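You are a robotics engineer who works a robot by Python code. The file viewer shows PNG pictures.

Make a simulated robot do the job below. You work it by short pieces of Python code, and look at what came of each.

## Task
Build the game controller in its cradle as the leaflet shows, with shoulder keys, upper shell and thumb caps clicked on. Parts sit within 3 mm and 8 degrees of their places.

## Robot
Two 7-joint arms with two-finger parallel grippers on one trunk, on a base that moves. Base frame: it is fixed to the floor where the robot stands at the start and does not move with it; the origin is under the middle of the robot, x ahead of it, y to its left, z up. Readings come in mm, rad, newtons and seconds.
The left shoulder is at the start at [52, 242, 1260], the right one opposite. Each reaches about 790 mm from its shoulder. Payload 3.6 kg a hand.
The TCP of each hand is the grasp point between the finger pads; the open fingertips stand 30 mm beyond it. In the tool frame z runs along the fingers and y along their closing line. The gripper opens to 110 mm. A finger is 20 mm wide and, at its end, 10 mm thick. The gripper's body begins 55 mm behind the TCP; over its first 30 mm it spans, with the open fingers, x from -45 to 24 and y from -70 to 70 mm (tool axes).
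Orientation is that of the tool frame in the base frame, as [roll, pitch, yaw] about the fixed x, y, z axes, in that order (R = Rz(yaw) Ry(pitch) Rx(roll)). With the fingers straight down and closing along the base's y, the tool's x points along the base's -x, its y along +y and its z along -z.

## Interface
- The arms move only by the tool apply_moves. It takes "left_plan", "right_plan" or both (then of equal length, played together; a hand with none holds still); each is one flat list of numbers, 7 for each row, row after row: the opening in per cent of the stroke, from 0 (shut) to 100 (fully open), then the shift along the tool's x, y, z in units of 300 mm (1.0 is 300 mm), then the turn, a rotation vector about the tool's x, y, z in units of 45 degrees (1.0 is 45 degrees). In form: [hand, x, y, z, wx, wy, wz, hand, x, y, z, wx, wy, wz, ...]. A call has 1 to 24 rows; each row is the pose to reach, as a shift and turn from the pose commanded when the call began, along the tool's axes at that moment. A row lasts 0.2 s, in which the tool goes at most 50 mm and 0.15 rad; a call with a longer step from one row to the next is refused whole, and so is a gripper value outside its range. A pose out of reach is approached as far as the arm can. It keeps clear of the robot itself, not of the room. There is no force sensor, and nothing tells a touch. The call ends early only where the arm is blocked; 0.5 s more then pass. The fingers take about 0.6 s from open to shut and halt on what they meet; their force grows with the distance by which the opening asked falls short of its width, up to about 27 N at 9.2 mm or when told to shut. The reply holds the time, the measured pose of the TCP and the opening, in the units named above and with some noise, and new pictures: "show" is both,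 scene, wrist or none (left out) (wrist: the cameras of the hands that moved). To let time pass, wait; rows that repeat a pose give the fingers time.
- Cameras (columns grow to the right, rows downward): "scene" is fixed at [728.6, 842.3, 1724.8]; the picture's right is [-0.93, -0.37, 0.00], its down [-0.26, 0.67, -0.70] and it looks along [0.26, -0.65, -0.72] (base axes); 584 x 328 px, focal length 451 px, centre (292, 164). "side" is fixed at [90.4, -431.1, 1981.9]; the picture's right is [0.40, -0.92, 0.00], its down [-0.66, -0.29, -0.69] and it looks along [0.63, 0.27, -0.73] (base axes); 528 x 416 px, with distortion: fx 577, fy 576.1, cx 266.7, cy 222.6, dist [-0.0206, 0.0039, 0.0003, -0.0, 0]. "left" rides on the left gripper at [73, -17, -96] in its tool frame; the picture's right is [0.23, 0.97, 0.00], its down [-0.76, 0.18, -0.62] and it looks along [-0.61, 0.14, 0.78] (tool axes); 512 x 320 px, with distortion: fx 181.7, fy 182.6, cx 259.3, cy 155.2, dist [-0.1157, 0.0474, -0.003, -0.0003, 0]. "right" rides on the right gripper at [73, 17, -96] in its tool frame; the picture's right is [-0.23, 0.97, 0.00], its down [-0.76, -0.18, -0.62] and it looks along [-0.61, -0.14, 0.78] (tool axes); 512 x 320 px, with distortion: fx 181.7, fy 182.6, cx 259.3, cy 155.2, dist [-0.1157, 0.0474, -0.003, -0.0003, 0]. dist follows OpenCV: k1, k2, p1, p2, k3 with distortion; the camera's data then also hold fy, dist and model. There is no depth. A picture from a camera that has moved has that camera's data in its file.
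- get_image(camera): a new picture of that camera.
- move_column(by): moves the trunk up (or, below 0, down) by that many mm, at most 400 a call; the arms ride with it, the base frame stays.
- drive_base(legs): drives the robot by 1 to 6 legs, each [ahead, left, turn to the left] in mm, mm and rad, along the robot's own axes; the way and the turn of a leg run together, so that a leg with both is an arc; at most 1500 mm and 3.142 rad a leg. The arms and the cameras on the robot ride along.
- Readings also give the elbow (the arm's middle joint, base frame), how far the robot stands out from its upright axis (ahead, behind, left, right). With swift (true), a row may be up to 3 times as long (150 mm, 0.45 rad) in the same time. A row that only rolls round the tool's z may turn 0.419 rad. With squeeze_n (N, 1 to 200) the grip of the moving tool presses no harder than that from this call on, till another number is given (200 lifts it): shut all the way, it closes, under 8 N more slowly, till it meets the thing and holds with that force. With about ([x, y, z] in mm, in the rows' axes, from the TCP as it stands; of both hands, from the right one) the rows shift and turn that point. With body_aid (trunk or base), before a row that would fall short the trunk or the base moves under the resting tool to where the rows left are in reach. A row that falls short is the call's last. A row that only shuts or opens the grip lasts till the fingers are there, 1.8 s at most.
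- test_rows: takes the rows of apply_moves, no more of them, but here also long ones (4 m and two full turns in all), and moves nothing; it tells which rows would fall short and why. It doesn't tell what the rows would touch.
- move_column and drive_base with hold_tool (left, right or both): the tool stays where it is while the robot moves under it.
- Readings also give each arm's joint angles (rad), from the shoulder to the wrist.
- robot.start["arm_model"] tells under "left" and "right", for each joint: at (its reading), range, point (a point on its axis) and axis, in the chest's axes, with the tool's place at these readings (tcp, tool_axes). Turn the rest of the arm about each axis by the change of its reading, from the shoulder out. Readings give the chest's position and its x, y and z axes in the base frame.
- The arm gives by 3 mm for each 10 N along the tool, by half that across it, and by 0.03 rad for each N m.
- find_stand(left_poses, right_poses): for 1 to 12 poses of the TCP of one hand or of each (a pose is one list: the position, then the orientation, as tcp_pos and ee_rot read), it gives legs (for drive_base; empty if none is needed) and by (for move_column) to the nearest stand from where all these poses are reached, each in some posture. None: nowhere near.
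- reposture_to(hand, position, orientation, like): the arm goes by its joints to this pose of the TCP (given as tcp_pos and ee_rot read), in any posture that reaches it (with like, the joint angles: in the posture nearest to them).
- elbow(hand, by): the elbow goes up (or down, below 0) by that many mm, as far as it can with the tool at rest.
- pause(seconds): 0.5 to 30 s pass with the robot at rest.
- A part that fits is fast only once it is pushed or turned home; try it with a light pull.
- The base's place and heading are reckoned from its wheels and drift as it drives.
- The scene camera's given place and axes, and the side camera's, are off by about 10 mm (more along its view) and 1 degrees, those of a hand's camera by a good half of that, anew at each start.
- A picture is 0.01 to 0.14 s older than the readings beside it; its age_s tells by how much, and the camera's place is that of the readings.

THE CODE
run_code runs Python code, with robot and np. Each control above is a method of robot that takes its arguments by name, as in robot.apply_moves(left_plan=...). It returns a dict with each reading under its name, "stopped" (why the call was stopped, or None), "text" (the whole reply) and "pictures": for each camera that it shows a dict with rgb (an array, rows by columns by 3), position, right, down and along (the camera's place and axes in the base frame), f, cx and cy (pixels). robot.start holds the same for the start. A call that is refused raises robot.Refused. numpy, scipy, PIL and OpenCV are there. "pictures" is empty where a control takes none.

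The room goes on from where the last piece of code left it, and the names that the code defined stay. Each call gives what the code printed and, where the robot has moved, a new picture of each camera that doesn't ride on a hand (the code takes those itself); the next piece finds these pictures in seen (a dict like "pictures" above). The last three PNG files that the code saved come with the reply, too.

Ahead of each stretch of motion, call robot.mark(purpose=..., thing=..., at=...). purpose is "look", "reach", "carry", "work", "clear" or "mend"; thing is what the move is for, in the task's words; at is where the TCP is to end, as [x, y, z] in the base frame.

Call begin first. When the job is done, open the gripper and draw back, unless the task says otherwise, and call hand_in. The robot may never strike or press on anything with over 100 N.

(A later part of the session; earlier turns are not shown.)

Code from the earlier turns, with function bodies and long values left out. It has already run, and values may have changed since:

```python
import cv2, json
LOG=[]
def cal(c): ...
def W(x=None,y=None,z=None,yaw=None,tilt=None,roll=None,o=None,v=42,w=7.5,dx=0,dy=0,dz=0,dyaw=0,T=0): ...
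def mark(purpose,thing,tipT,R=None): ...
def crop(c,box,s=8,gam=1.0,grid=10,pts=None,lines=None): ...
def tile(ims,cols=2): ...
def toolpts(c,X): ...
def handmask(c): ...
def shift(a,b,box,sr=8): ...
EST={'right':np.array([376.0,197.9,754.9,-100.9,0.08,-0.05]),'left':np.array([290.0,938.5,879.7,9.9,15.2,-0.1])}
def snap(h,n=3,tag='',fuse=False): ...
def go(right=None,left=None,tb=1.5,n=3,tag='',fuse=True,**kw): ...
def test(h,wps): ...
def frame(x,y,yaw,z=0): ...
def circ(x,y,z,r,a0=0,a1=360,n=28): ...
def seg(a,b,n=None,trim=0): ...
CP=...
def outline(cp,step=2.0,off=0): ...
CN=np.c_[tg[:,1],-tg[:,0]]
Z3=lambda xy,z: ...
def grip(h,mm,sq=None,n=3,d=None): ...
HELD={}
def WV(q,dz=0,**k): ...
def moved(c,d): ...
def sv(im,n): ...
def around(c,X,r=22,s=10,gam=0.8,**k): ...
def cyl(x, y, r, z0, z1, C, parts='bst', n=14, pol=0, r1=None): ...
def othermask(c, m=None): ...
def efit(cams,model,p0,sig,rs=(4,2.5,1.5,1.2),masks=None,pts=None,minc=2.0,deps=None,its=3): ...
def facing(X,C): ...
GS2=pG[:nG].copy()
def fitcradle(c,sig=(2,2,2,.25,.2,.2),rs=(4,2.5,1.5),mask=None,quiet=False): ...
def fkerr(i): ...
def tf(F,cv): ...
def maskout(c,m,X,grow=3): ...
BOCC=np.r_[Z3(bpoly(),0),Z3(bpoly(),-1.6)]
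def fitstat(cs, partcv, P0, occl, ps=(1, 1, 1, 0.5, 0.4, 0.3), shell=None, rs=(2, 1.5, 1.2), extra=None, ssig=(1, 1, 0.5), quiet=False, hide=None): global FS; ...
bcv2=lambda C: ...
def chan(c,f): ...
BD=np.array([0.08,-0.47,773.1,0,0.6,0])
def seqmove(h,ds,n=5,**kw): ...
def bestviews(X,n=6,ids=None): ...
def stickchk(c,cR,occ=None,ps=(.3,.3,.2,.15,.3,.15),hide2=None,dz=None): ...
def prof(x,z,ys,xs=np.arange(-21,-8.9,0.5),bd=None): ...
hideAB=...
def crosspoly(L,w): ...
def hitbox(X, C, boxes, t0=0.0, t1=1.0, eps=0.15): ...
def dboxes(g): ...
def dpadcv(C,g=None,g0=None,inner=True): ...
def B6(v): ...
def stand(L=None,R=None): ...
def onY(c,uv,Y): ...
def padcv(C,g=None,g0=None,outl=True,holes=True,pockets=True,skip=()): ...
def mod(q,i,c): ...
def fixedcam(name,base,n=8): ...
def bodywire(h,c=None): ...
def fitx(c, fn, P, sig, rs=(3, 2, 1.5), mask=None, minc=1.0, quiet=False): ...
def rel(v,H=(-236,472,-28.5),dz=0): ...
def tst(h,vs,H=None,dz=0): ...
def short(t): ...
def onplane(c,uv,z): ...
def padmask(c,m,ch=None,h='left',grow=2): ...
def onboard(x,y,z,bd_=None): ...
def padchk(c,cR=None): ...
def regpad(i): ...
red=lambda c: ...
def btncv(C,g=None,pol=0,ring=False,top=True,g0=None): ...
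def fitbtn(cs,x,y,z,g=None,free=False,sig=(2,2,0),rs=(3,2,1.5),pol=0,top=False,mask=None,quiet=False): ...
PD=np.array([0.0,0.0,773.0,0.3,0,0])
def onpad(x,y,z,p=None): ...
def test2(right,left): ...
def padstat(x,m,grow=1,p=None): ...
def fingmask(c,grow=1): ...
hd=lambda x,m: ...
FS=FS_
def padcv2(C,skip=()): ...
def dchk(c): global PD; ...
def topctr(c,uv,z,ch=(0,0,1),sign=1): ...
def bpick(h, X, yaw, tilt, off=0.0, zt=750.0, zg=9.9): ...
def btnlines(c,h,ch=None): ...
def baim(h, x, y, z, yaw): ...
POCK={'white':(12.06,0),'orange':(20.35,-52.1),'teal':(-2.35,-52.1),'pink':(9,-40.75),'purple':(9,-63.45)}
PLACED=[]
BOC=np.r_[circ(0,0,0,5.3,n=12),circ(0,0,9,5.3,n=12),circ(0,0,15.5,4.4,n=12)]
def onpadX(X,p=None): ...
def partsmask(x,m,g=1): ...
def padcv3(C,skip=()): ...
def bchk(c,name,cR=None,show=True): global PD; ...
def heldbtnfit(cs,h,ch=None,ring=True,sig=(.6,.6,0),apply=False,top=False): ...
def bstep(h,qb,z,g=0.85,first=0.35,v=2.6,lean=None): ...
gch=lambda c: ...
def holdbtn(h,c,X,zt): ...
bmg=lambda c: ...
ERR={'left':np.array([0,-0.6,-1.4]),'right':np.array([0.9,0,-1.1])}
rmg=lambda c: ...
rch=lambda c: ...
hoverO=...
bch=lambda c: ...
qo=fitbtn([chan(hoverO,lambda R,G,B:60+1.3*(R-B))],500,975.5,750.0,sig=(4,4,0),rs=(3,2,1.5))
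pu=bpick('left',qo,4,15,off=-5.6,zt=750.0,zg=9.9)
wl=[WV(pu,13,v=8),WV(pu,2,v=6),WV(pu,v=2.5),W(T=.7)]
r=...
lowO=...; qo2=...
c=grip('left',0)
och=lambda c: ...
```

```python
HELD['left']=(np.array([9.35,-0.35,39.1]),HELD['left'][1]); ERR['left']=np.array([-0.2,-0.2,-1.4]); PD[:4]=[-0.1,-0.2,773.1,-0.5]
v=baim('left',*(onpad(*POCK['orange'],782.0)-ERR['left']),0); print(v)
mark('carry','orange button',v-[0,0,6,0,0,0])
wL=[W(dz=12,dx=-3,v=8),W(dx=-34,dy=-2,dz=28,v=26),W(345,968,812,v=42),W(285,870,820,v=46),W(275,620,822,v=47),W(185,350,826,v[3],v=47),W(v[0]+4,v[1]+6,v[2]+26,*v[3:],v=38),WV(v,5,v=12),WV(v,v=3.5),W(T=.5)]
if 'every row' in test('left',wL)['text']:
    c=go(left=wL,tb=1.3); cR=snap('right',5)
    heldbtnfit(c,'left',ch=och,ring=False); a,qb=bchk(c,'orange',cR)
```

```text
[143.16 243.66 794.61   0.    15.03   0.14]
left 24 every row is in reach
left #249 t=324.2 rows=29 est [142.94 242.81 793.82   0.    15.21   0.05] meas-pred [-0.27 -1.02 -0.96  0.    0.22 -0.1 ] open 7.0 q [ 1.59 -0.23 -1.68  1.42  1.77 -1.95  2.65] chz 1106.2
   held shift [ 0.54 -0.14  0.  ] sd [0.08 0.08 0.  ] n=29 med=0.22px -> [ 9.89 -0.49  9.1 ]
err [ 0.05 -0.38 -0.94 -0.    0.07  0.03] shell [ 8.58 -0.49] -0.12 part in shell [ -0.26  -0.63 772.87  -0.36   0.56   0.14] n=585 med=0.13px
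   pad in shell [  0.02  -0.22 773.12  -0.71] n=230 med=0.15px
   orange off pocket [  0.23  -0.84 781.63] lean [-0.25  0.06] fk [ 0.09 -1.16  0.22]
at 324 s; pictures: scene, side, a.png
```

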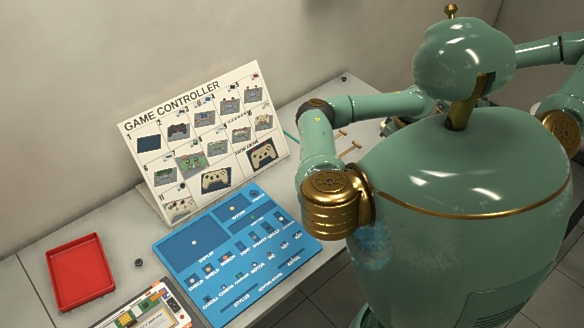

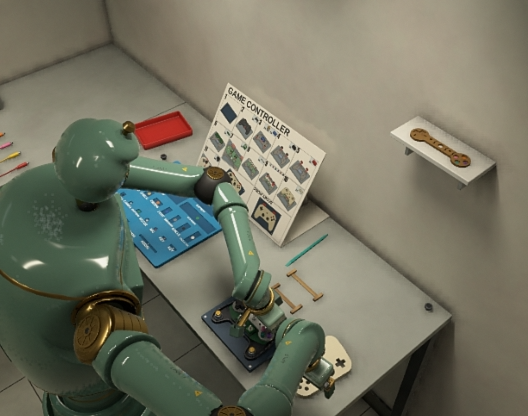

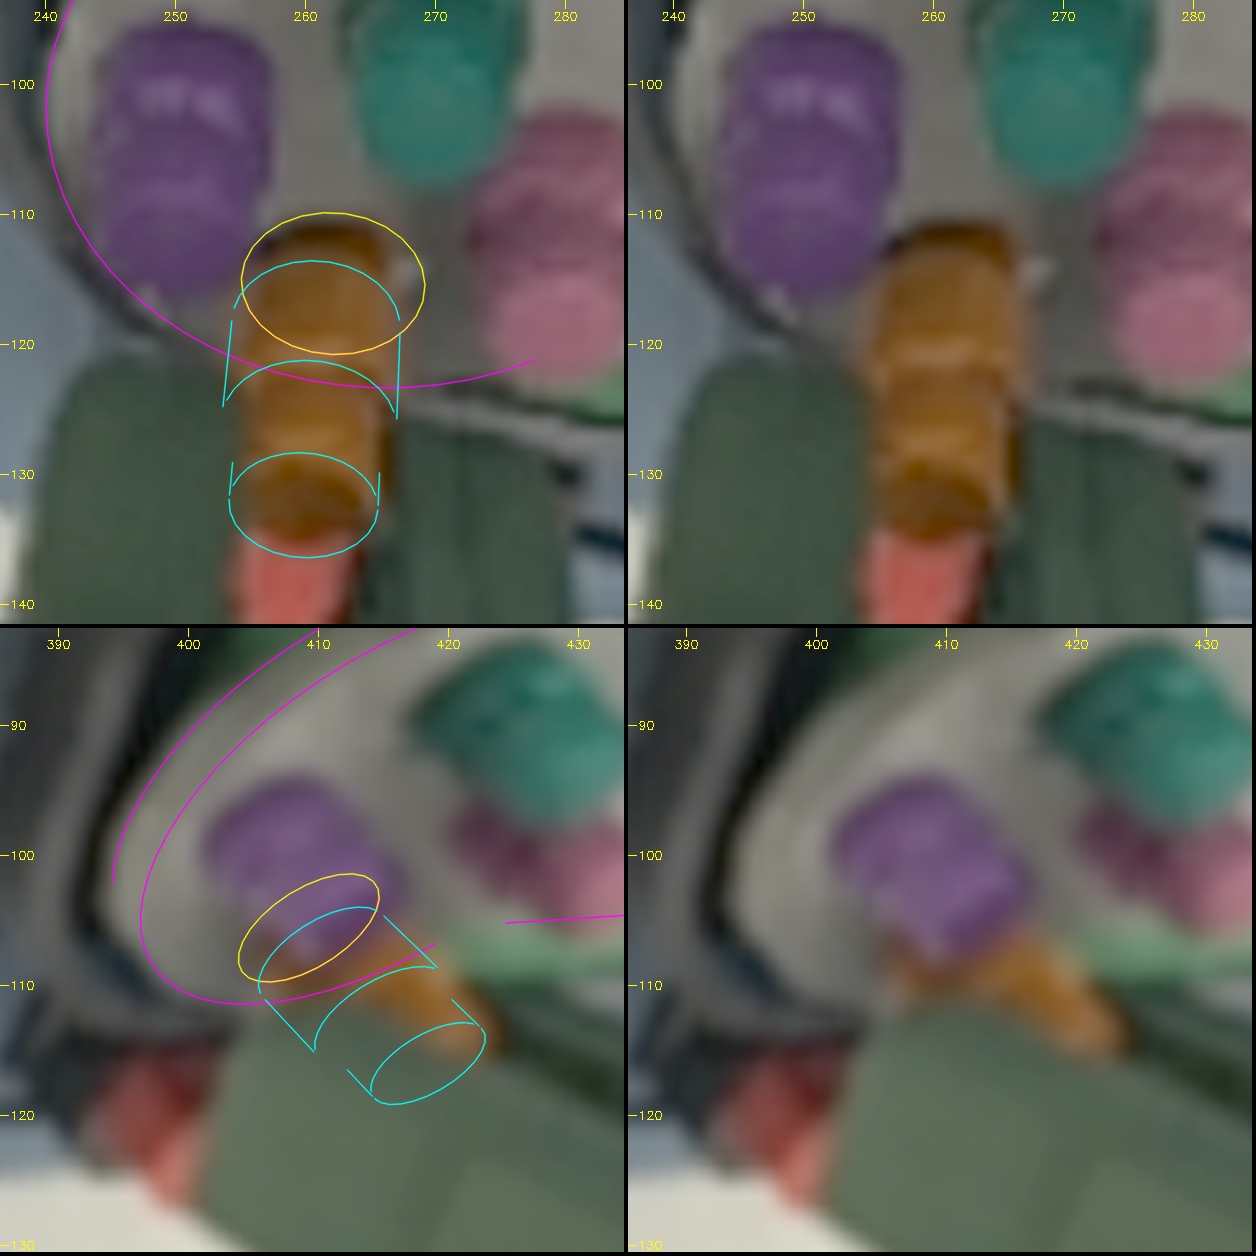

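```python
HELD['left']=(np.array([9.95,-0.45,39.0]),HELD['left'][1]); cO1=c
a,qb=bchk(c,'orange',cR,show=False)
dz=778.8-qb[2]; e=-qb[:2]*0.85
c=seqmove('left',[(e[0],e[1],dz*0.45),(e[0],e[1],dz)]); cR=snap('right',5); heldbtnfit(c,'left',ch=och,ring=False); print(shift(cO1,c,(255,119,266,138),3)); a,qb=bchk(c,'orange',cR)
```

```text
err [ 0.04 -0.38 -0.94 -0.    0.07  0.03] shell [ 8.57 -0.48] -0.11 part in shell [ -0.24  -0.65 772.87  -0.34   0.59   0.15] n=582 med=0.13px
   pad in shell [  0.02  -0.23 773.12  -0.72] n=230 med=0.15px
   orange off pocket [ -0.38  -0.95 781.57] lean [-0.26  0.06] fk [ 0.09 -1.16  0.22]
left #251 t=325.1 [143.26 243.62 791.04   0.    15.21   0.05] meas-pred [ 0.32 -0.06 -0.09  0.03  0.04 -0.14] open 7.0
   held shift [-0.02 -0.07  0.  ] sd [0.09 0.07 0.  ] n=29 med=0.21px -> [ 9.93 -0.52  9.  ]
(array([-0.28,  0.2 ], dtype=float32), 0.9134394526481628)
err [ 0.21 -0.28 -0.72 -0.04  0.03  0.01] shell [ 8.74 -0.49] -0.2 part in shell [ -0.24  -0.53 772.84  -0.34   0.58   0.15] n=577 med=0.12px
   pad in shell [ -0.02  -0.24 773.17  -0.64] n=223 med=0.16px
   orange off pocket [ -0.03  -0.02 779.03] lean [-0.21  0.08] fk [-0.39 -0.78  1.3 ]
at 325 s; pictures: scene, side, a.png
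```

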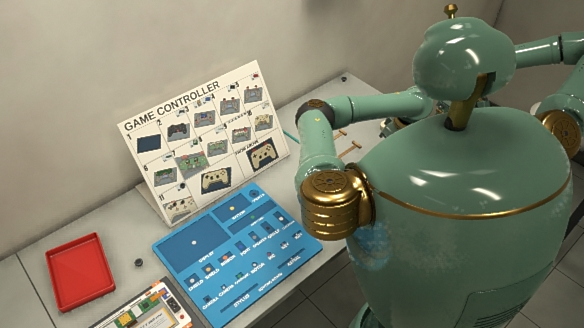

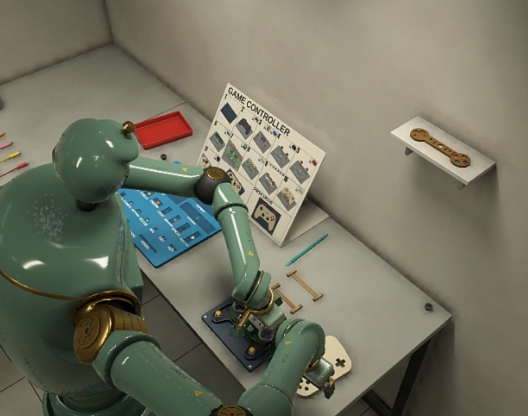

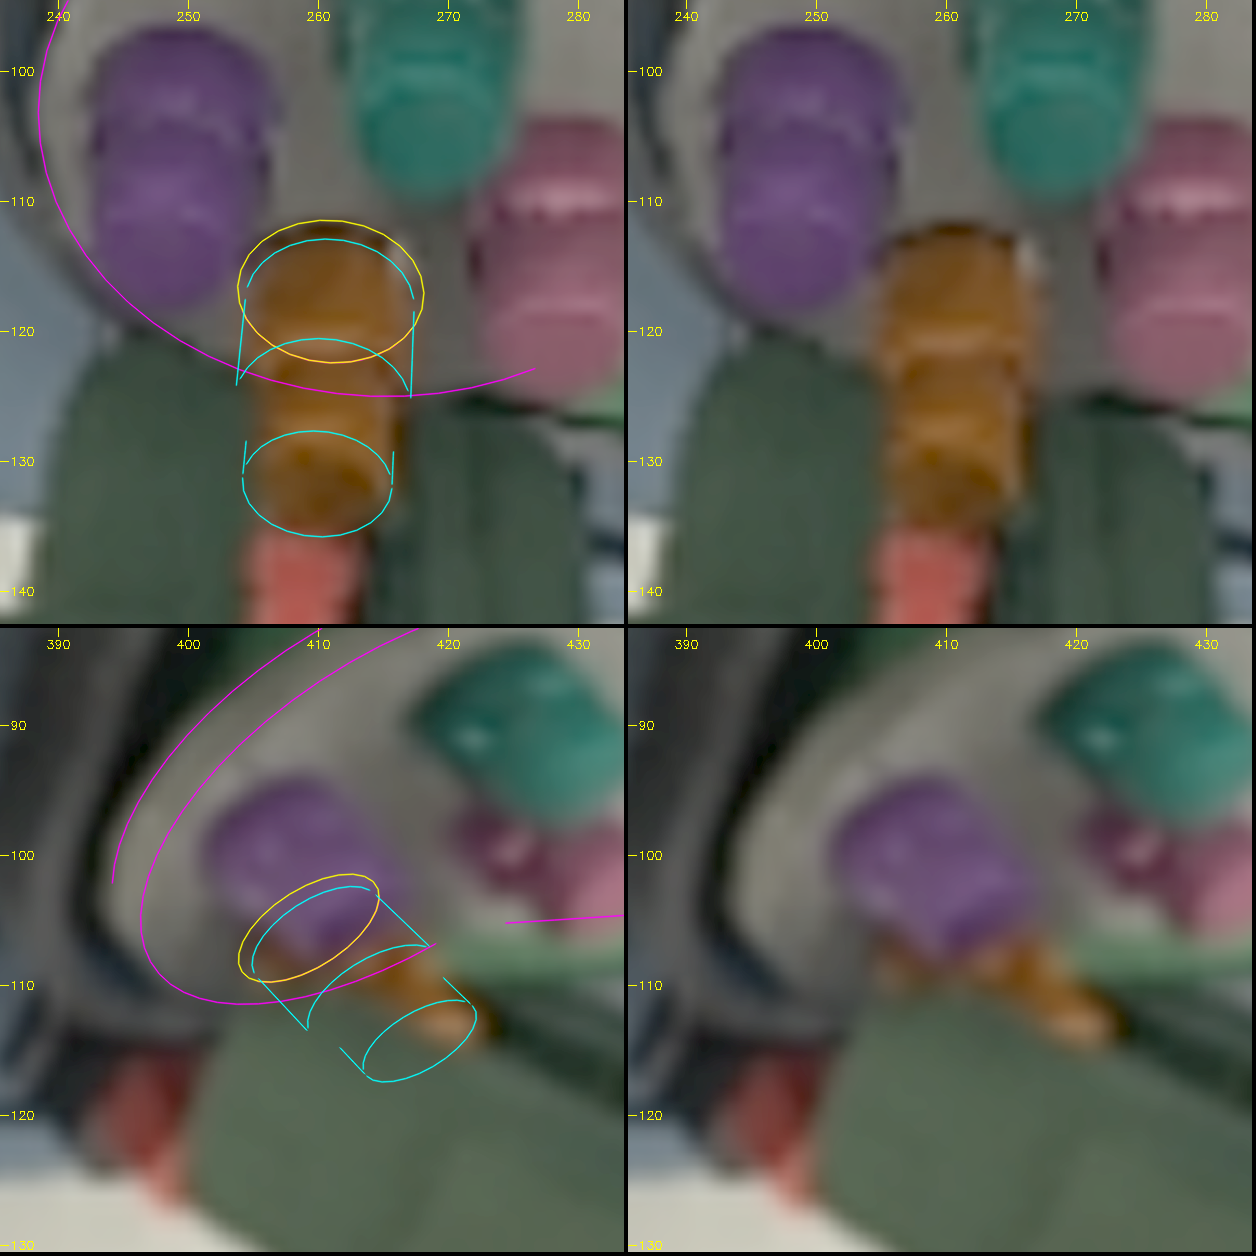

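```python
c=seqmove('left',[(0,0,-1.3),(0,0,-2.7)]); cR=snap('right',5); heldbtnfit(c,'left',ch=och,ring=False); print(shift(cO1,c,(255,119,266,138),3)); a,qb=bchk(c,'orange',cR)
```

```text
left #253 t=325.7 [143.26 243.62 788.34   0.    15.21   0.05] meas-pred [ 0.35  0.83  0.92 -0.05 -0.03 -0.07] open 7.0
   held shift [-0.81  0.1   0.  ] sd [0.1  0.08 0.  ] n=23 med=0.22px -> [ 9.14 -0.35  9.  ]
(array([-3, -3]), 0)
err [ 0.61  1.11 -0.62  0.   -0.01 -0.03] shell [ 8.68 -0.42] -0.11 part in shell [ -0.14   0.03 772.89  -0.01   0.69   0.05] n=580 med=0.13px
   pad in shell [  0.12   0.3  773.23  -0.05] n=233 med=0.15px
   orange off pocket [ -0.32   0.52 776.43] lean [-0.17  0.12] fk [0.12 1.07 1.  ]
at 326 s; pictures: scene, side, a.png
```

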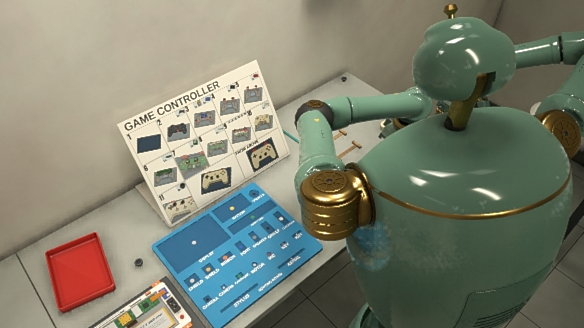

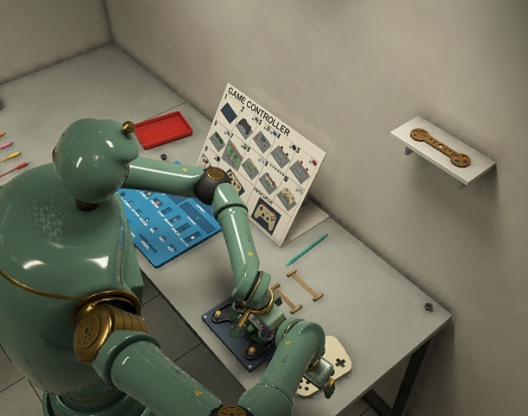

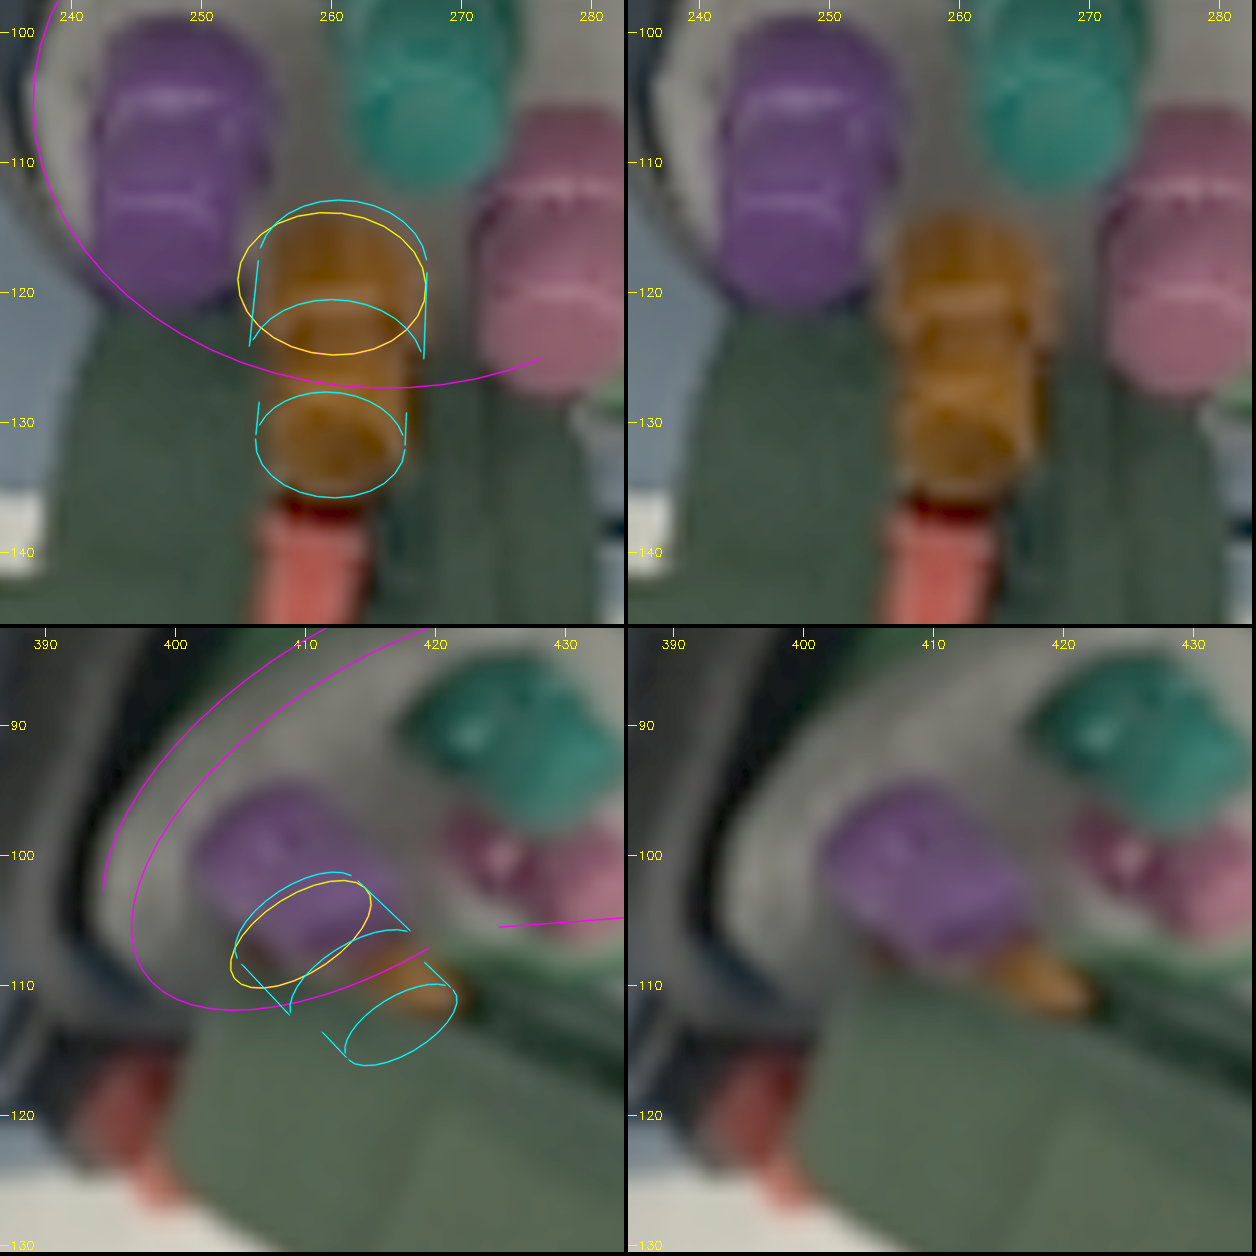

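```python
mark('clear','orange button',EST['left']+[0,0,28,0,0,0])
c=seqmove('left',[(0.1,-0.35,-1.2),(0.1,-0.35,-1.2),(0.1,-0.35,-1.2,13.5)]); relO=c; PLACED.append('orange'); PD[:4]=[0.05,0.2,773.1,-0.1]
cR=snap('right',8); viewU=cR
sv(crop(cR,(225,40,375,185),9,.8),'a.png')
print(bestviews((170,97,765),14))
sv(tile([cv2.resize(cal(LOG[i])['rgb'],None,fx=1.8,fy=1.8,interpolation=cv2.INTER_CUBIC) for i in(186,203,211,221)],2),'b.png')
```

```text
left #255 t=326.5 [143.36 243.27 787.14   0.    15.21   0.05] meas-pred [ 0.84  1.39  0.   -0.02 -0.05 -0.03] open 13.1
([106, 104, 109, 102, 100, 255, 253, 251, 137, 249, 111, 80, 135, 205], [133, 138, 140, 143, 149, 155, 155, 157, 158, 159, 160, 162, 163, 163])
at 327 s; pictures: scene, side, a.png, b.png
```

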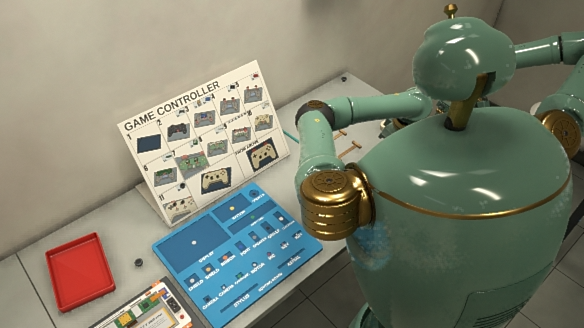

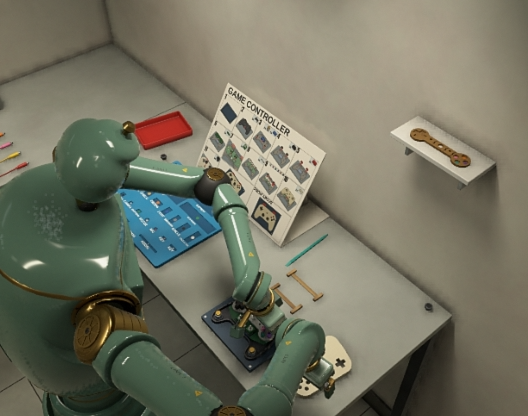

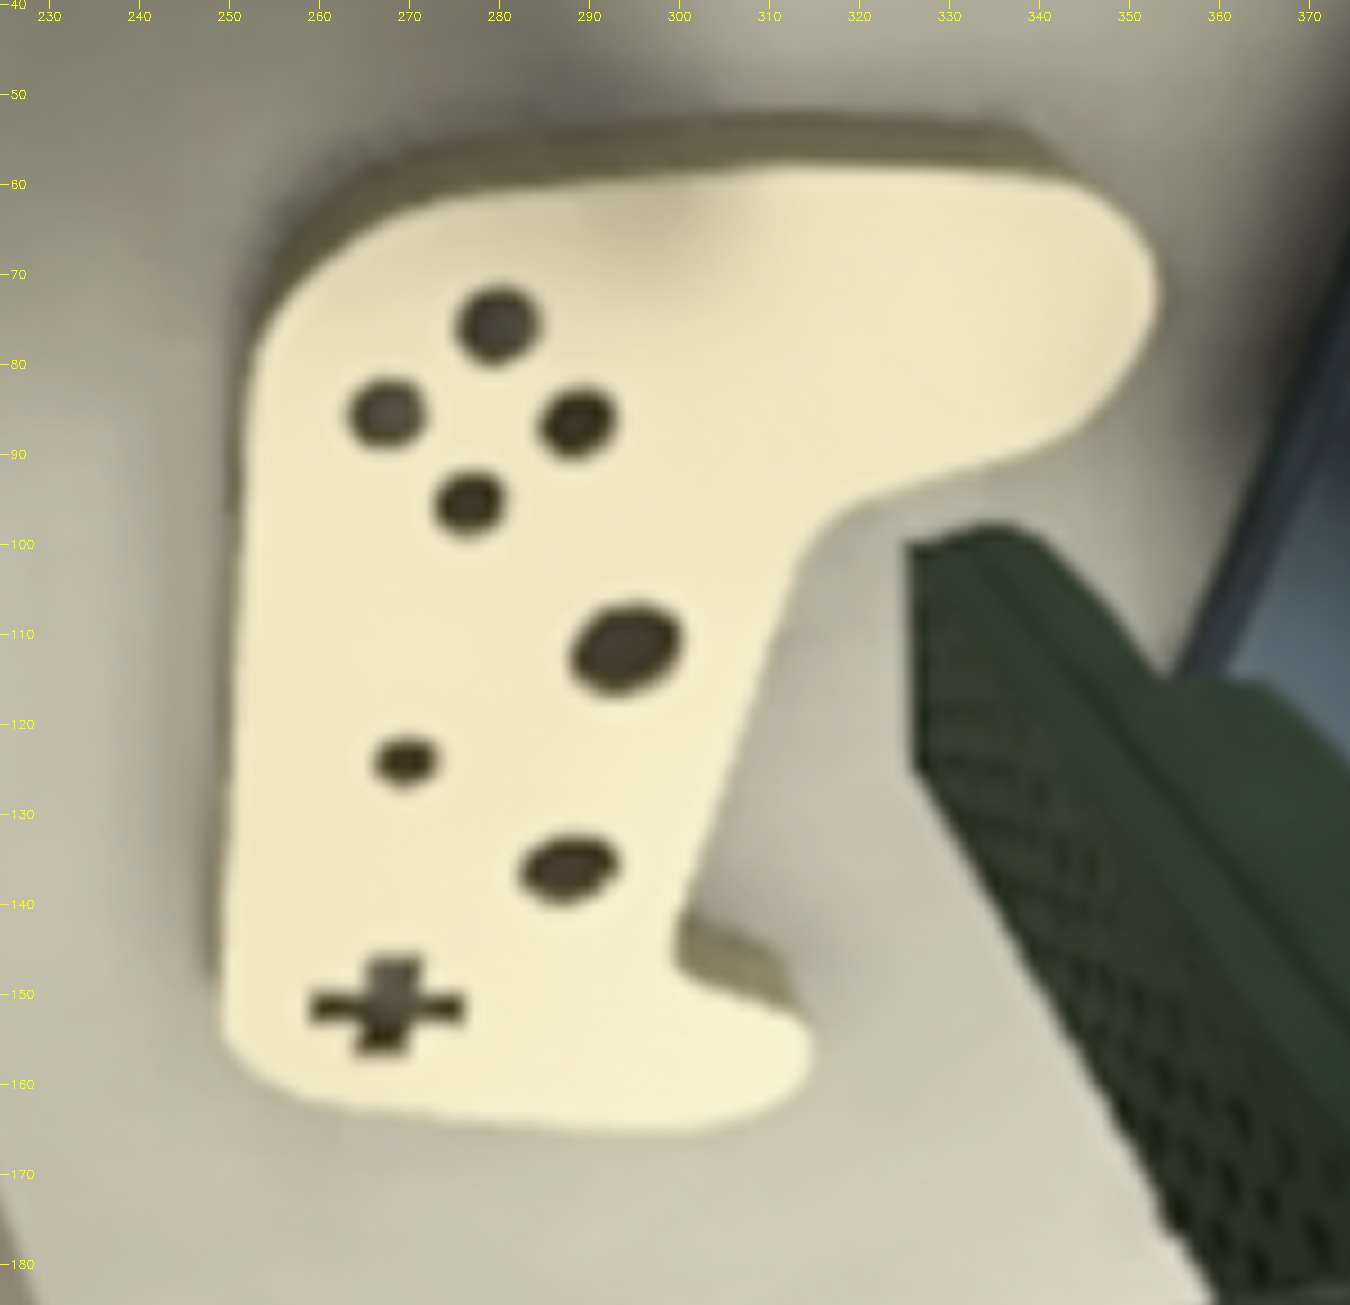

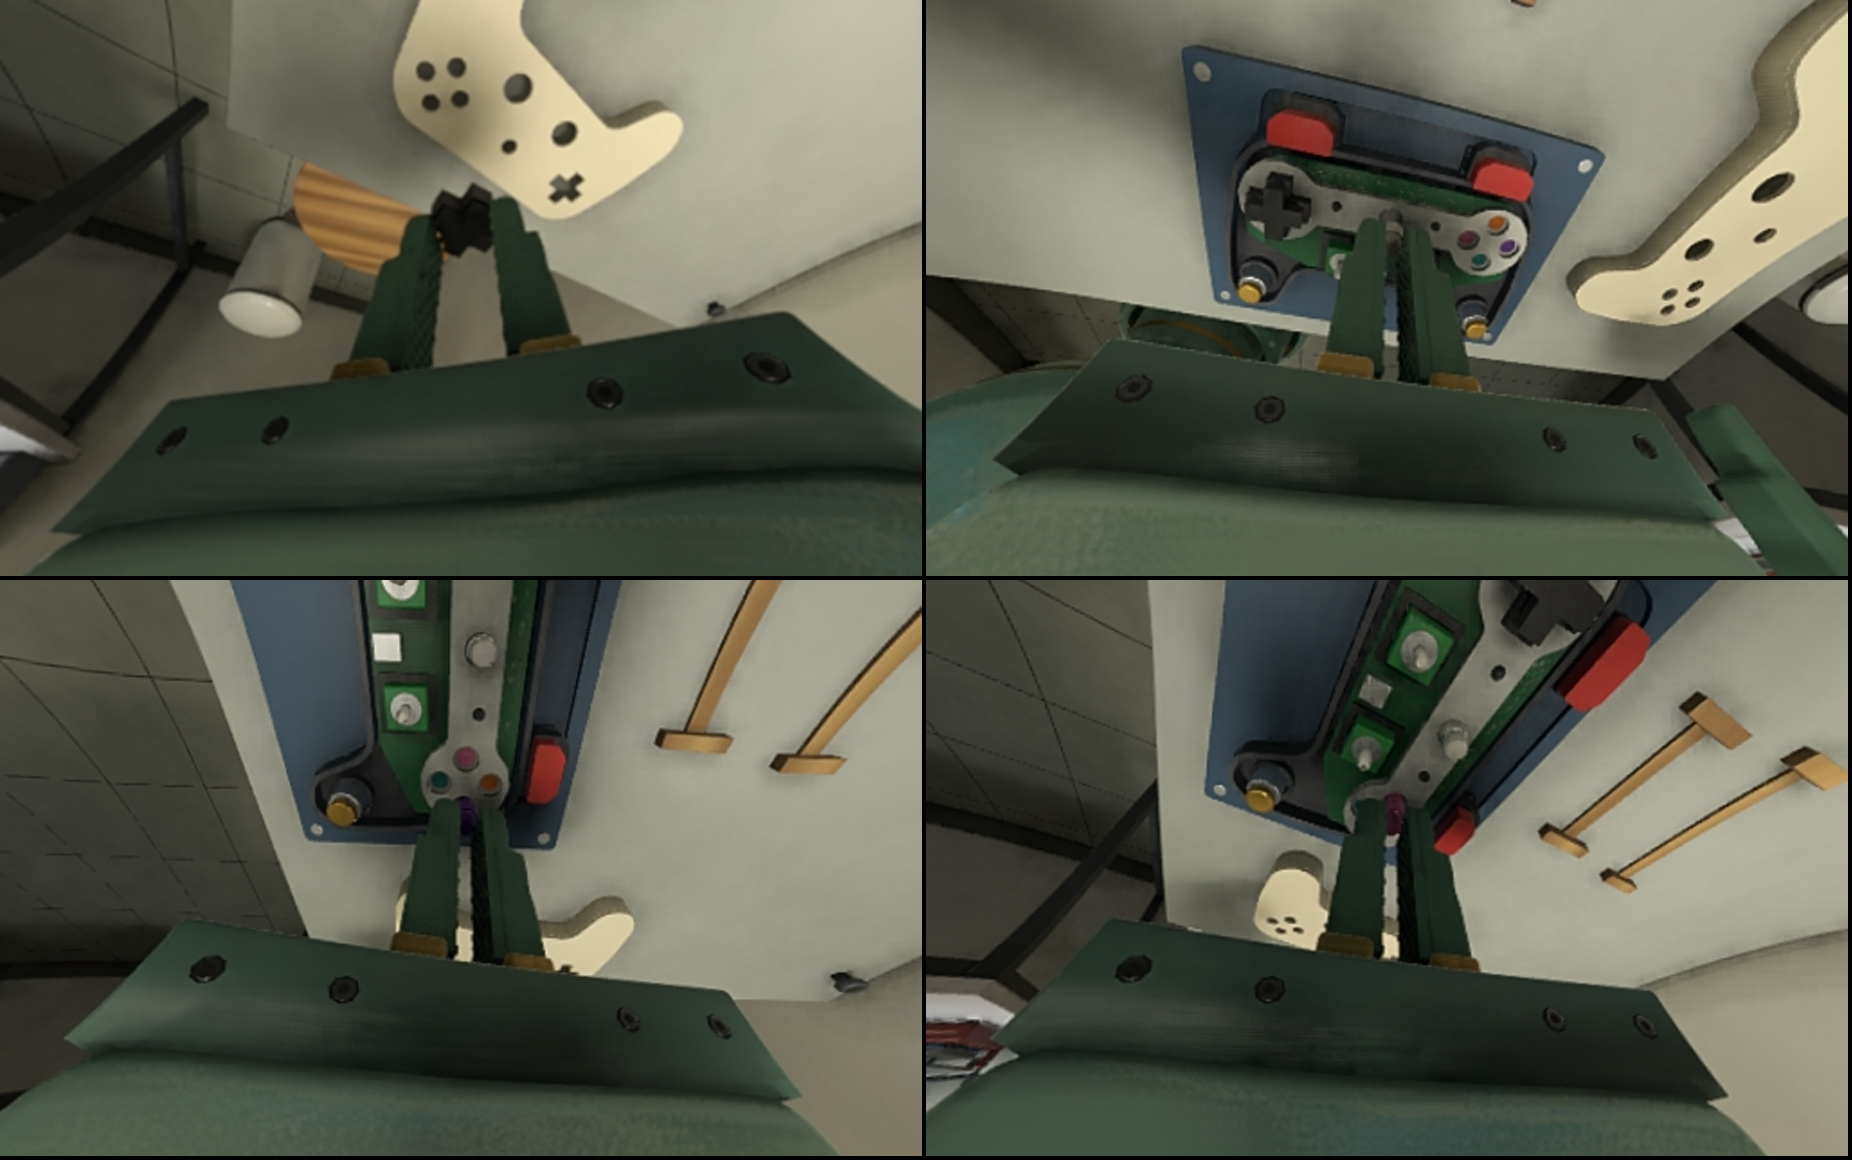

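```python
cpU=CP+CN*GS2[18:,None]; cpU[:3,0]=cpU[1,0]; cpU[-3:,0]=cpU[-2,0]; OUT=outline(cpU); print('outline x',OUT[:,0].min(),OUT[:,0].max(),'y',OUT[:,1].max(),'waist',cpU[0],cpU[-1])
#        H   off  rb   rh  rs   cl    cw  xs    ys    xh    xl   yl   pd
UG=np.array([16,0,4.9,4.9,7.5,13.0,4.7,-14.85,20,12.06,9,52.1,11.35])
def upcv(C,g=None,g0=None,bottom=True,holes=True,hw=1.3):
    g=UG if g is None else g; g0=UG if g0 is None else g0; H,off,rb,rh,rs,cl,cw,xs,ys,xh,xl,yl,pd=g
    O=outline(cpU,off=off) if off!=upcv.off else upcv.O; upcv.off,upcv.O=off,O
    f=facing(Z3(OUT,g0[0]),C); cv=[(Z3(O,H),-1,np.where(np.abs(f)<0.08,0.3,np.where(f>0,0.8,1.)))]
    if bottom: cv.append((Z3(O,0),0,0.6*(facing(Z3(OUT,0),C)>0.3)))
    if holes:
        for x,y,r in[(xl+pd,-yl,rb),(xl-pd,-yl,rb),(xl,-yl+pd,rb),(xl,-yl-pd,rb),(xh,0,rh),(xs,ys,rs),(xs,-ys,rs)]: cv.append((circ(x,y,H,r,n=18),1,hw))
        P=crosspoly(cl,cw)+[xl,yl]
        for k in range(12): cv.append((seg((*P[k],H),(*P[(k+1)%12],H),4,1.8),1,hw))
    return cv
upcv.off=None
cRr=viewU; bd=fitstat([cRr],bcv2,BD,BOCC,ps=(.3,.3,.2,.15,.3,.15),hide=lambda x,m:partsmask(x,padstat(x,hideAB(x,m)))); A1=fitstat.cams[0]
FS_=FS; sav=dict(EST); c203=cal(LOG[203]); d=fitcradle(c203,mask=handmask(c203)); A2=moved(c203,d); A3=cal(LOG[186]); A3=moved(A3,[-1.93+0.5,-3.83,-1.2])
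hs=[onplane(A1,uv,765.2) for uv in((279.6,75.6),(276.8,95.5),(269.6,124),(267.5,151.3))]; print(hs)
d_=hs[3]-(hs[0]+hs[1])/2; yaw=np.degrees(np.arctan2(d_[1],d_[0]))-90; o_=(hs[3]+(hs[0]+hs[1])/2)/2-9*np.array([np.cos(np.radians(yaw)),np.sin(np.radians(yaw)),0]); print(o_,yaw)
As=[A1,A2,A3]; ms=[fingmask(x) for x in As]; ms[2]=maskout(A3,ms[2],toolpts(A3,[[x,y,z] for x in(-16,16) for y in(-14,14) for z in(22,45)]))
U0=np.array([o_[0],o_[1],749.2,yaw]); Cs=[frame(*U0[[0,1,3,2]]).inv(x['position']) for x in As]
def mod(q,i,c): return moved(c,q[17+6*i:23+6*i]),tf(frame(q[0],q[1],q[3],q[2]),upcv(Cs[i],q[4:17]))
q=efit(As,mod,np.r_[U0,UG,np.zeros(18)],np.r_[3,3,.3,2,[2,.5,.5,.5,1,1,.6,.4,.3,.4,.4,.1,.2],[.5,.5,.5,.1,.1,.1]*2,[2,2,1.5,.3,.2,.2]],rs=(3,2,1.5,1.2),masks=ms)
print(q[:4],q[4:17],efit.sd[4:17],q[17:],efit.info); L=efit.lines
sv(tile([crop(A1,(225,40,375,185),6,.8,lines=L[0]),crop(A3,(200,0,400,145),5,.8,lines=L[2]),crop(A2,(340,20,512,190),5,.8,lines=L[1])]),'a.png')
```

```text
outline x -66.6902935842852 35.79337107239699 y 83.82228545219876 waist [35.77  0.  ] [-33.82   0.  ]
err [ 0.45 -1.21 -0.95 -0.08  0.08 -0.1 ] shell [ 8.69 -0.72] -0.34 part in shell [ -0.2   -0.49 773.01  -0.03   0.64   0.02] n=198 med=0.14px
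cradle fit [ 0.14 -0.18 -1.1   0.03 -0.01  0.16] sd [0.05 0.09 0.04 0.02 0.04 0.06] n=179 med=0.08px
[array([ 99.39,  90.77, 765.2 ]), array([122.06,  88.35, 765.2 ]), array([162. ,  80.1, 765.2]), array([213.85,  76.63, 765.2 ])]
[163.41  92.02 765.2 ] -97.14796083671153
[163.29  92.28 749.04 -96.98] [ 16.68   0.34   4.51   4.38   7.52  12.68   4.34 -14.99  20.04  12.04   8.97  52.06  11.26] [0.08 0.04 0.02 0.04 0.03 0.07 0.05 0.06 0.04 0.07 0.04 0.04 0.03] [-0.    0.13  0.02  0.05 -0.05  0.    0.05 -0.2   0.32 -0.02  0.01 -0.15 -0.73  1.02  0.98 -0.27  0.07 -0.03] n=1253 med=0.10px
at 327 s; pictures: a.png
```

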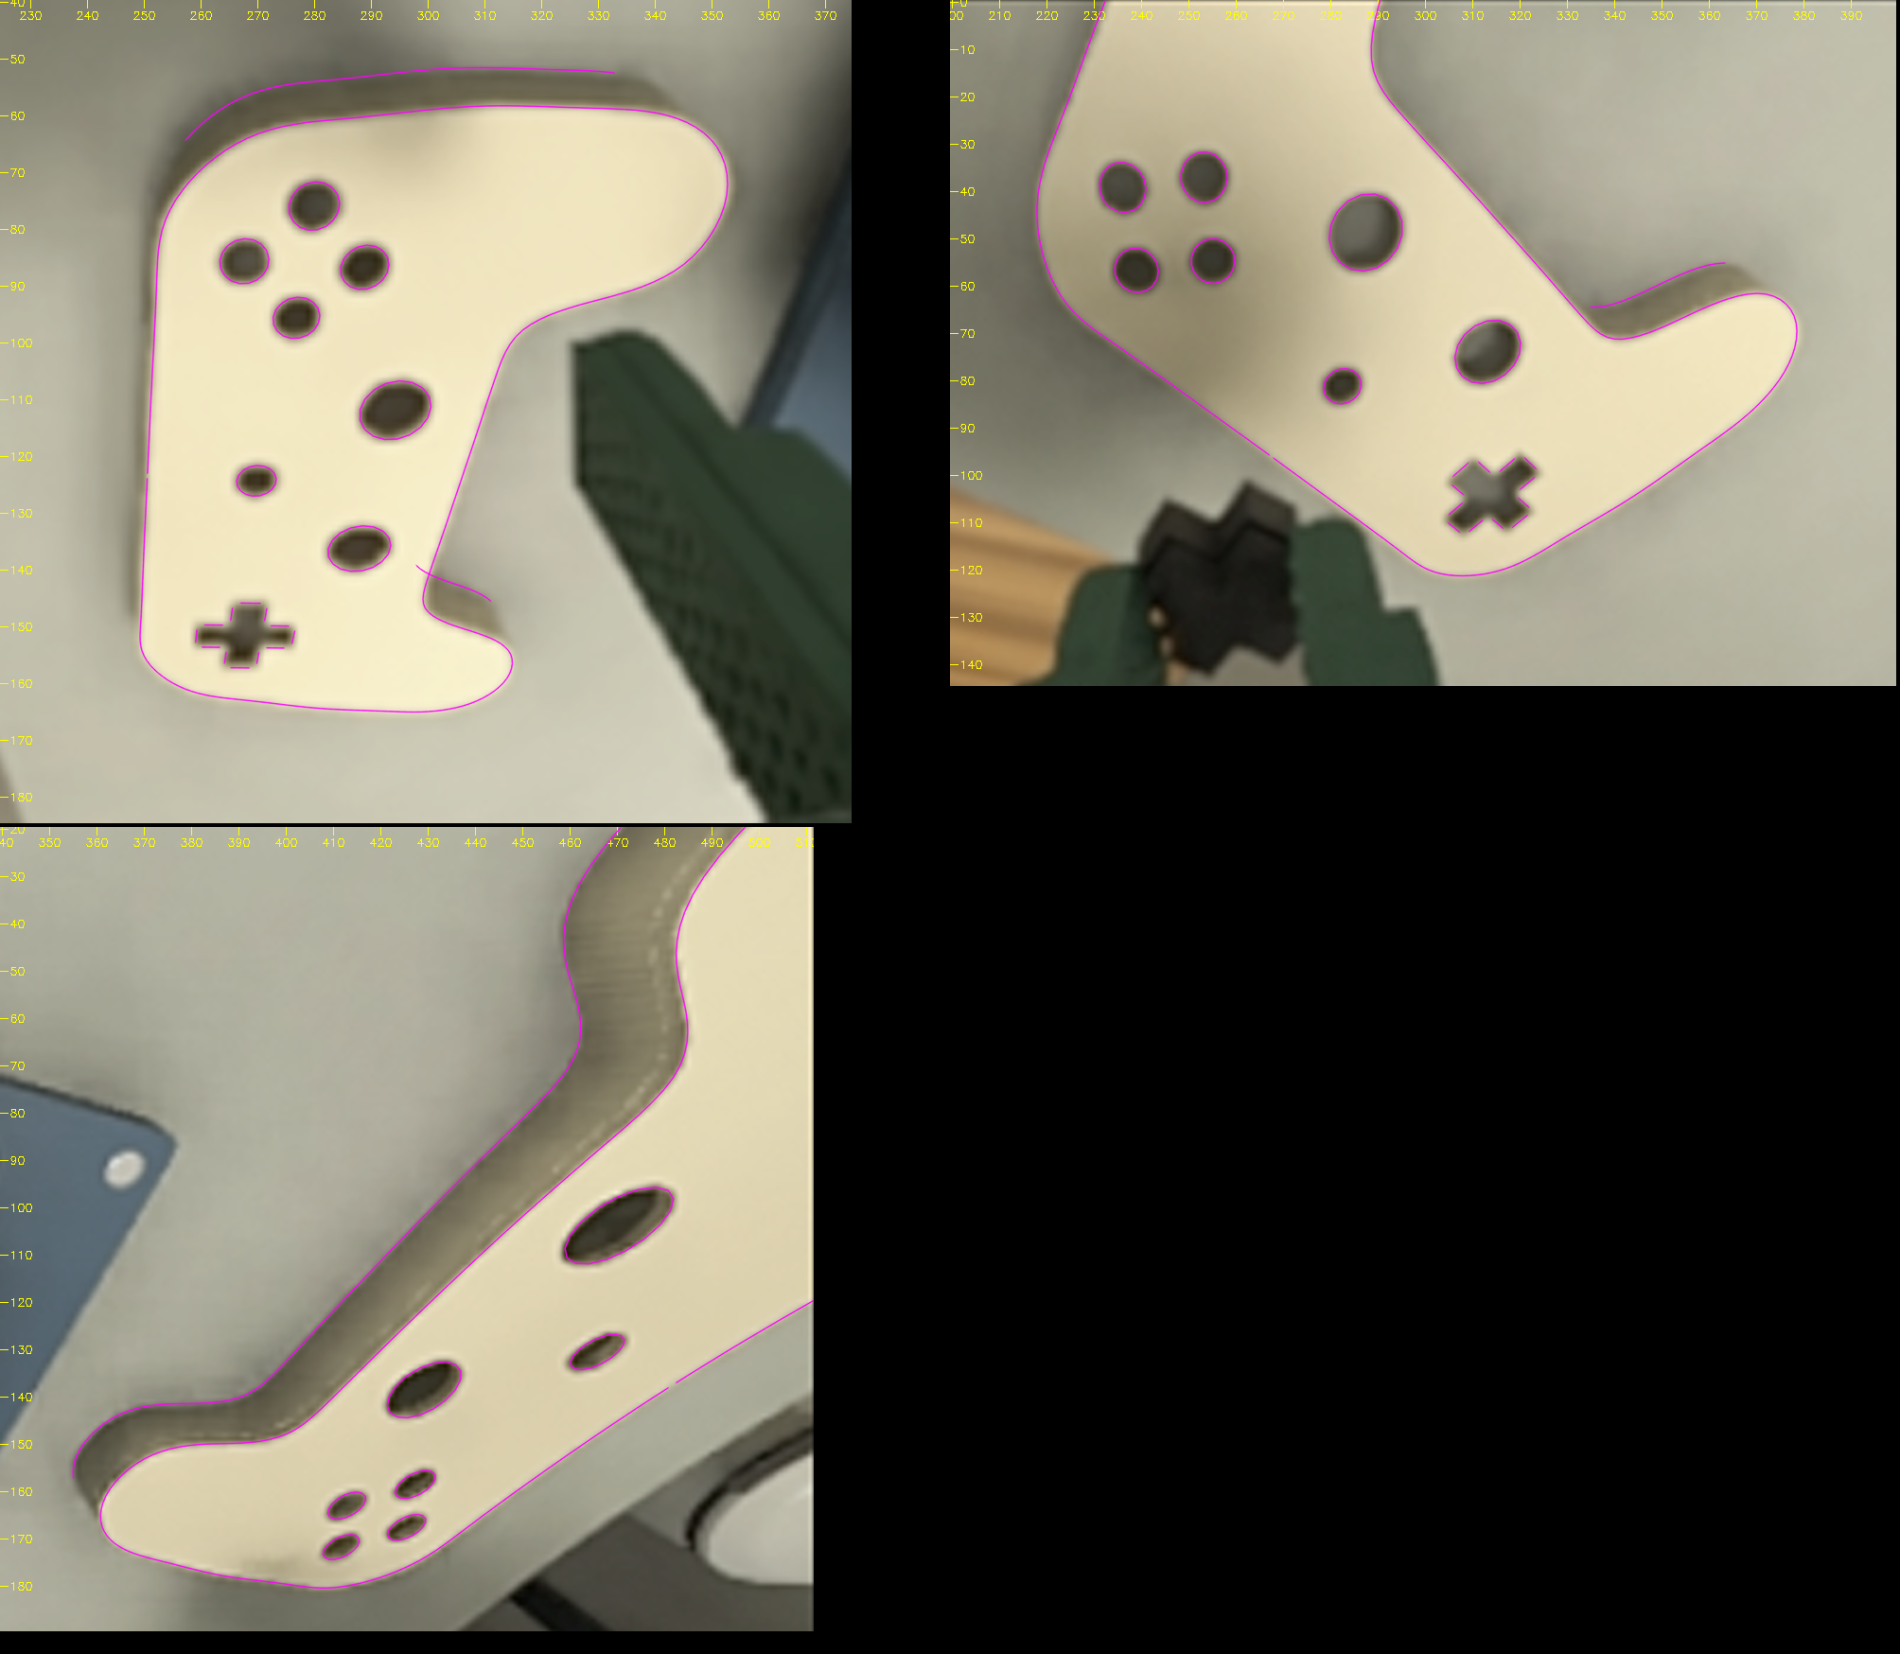

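```python
UG=q[4:17].copy(); U0=q[:4].copy()
cLr=snap('left',8); relO=cLr
hdA=lambda x,m:partsmask(x,padstat(x,hideAB(x,m)))
bd=fitstat([cLr,viewU],bcv2,BD,BOCC,ps=(.3,.3,.2,.15,.3,.15),hide=hdA); A=fitstat.cams
def fitbuttons(A,names=None,show=True):
    out={}; LL=[[] for _ in A]; zt=773.1+2.1+15.1
    for n in names or PLACED:
        P=onpadX([[*POCK[n],2.1]])[0]; ms=[]
        for x in A:
            m=fingmask(x,0) if x is A[0] else othermask(x,fingmask(x,0)); dn=np.linalg.norm(x['position'][:2]-P[:2])
            for k in PLACED:
                Pk=onpadX([[*POCK[k],2.1]])[0]
                if k!=n and np.linalg.norm(x['position'][:2]-Pk[:2])<dn: m=maskout(x,m,BOC+Pk,0)
            ms.append(m)
        def cvf(C): return cyl(0,0,5.12,3.5,8.3,C,'s')+cyl(0,0,4.2,12.5,15.0,C,'st')
        q=fitx(A,cvf,np.r_[P,0],(.7,.7,.25,0),mask=ms,rs=(1.5,1.2,1.2),quiet=True); out[n]=FS.inv(q[:3])-[*POCK[n],0]; print(n,out[n],'sd',efit.sd[:3],efit.info)
        for l,e in zip(LL,efit.lines): l+=e
    P=onpadX([[9,52.1,2.1]])[0]
    def dtop(C): return [t for k,t in enumerate(dpadcv(C)) if k<12 or k>=24]
    q=fitx(A[:1],dtop,np.r_[P,FS.a[2]],(.7,.7,.25,1.5),mask=[fingmask(A[0],0)],rs=(1.5,1.2,1.2),quiet=True); out['dpad']=np.r_[FS.inv(q[:3])-[9,52.1,0],q[3]-FS.a[2]]; print('dpad',out['dpad'],efit.sd[:4],efit.info); LL[0]+=efit.lines[0]
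    fitbuttons.L=LL; return out
ob=fitbuttons(A)
sv(crop(A[0],(220,70,440,200),8,.6,lines=fitbuttons.L[0]),'a.png'); sv(crop(A[1],(385,70,512,125),12,.6,lines=fitbuttons.L[1]),'b.png')
```

```text
err [ 1.03  0.4  -0.91 -0.   -0.1   0.02] shell [ 8.53 -0.59] -0.16 part in shell [ -0.12  -0.1  772.79  -0.14   0.63   0.04] n=566 med=0.14px
white [  0.65   1.06 775.43] sd [0.11 0.13 0.14] n=73 med=0.29px
purple [ -0.61  -0.1  775.33] sd [0.1  0.05 0.21] n=56 med=0.20px
pink [  0.47   0.11 775.26] sd [0.18 0.09 0.21] n=48 med=0.38px
teal [ -0.16   0.31 775.48] sd [0.07 0.06 0.12] n=78 med=0.12px
orange [  0.62   0.17 775.34] sd [0.27 0.08 0.23] n=32 med=0.15px
dpad [  0.55  -0.02 775.22   0.2 ] [0.21 0.29 0.21 0.61] n=44 med=0.11px
at 327 s; pictures: a.png, b.png
```

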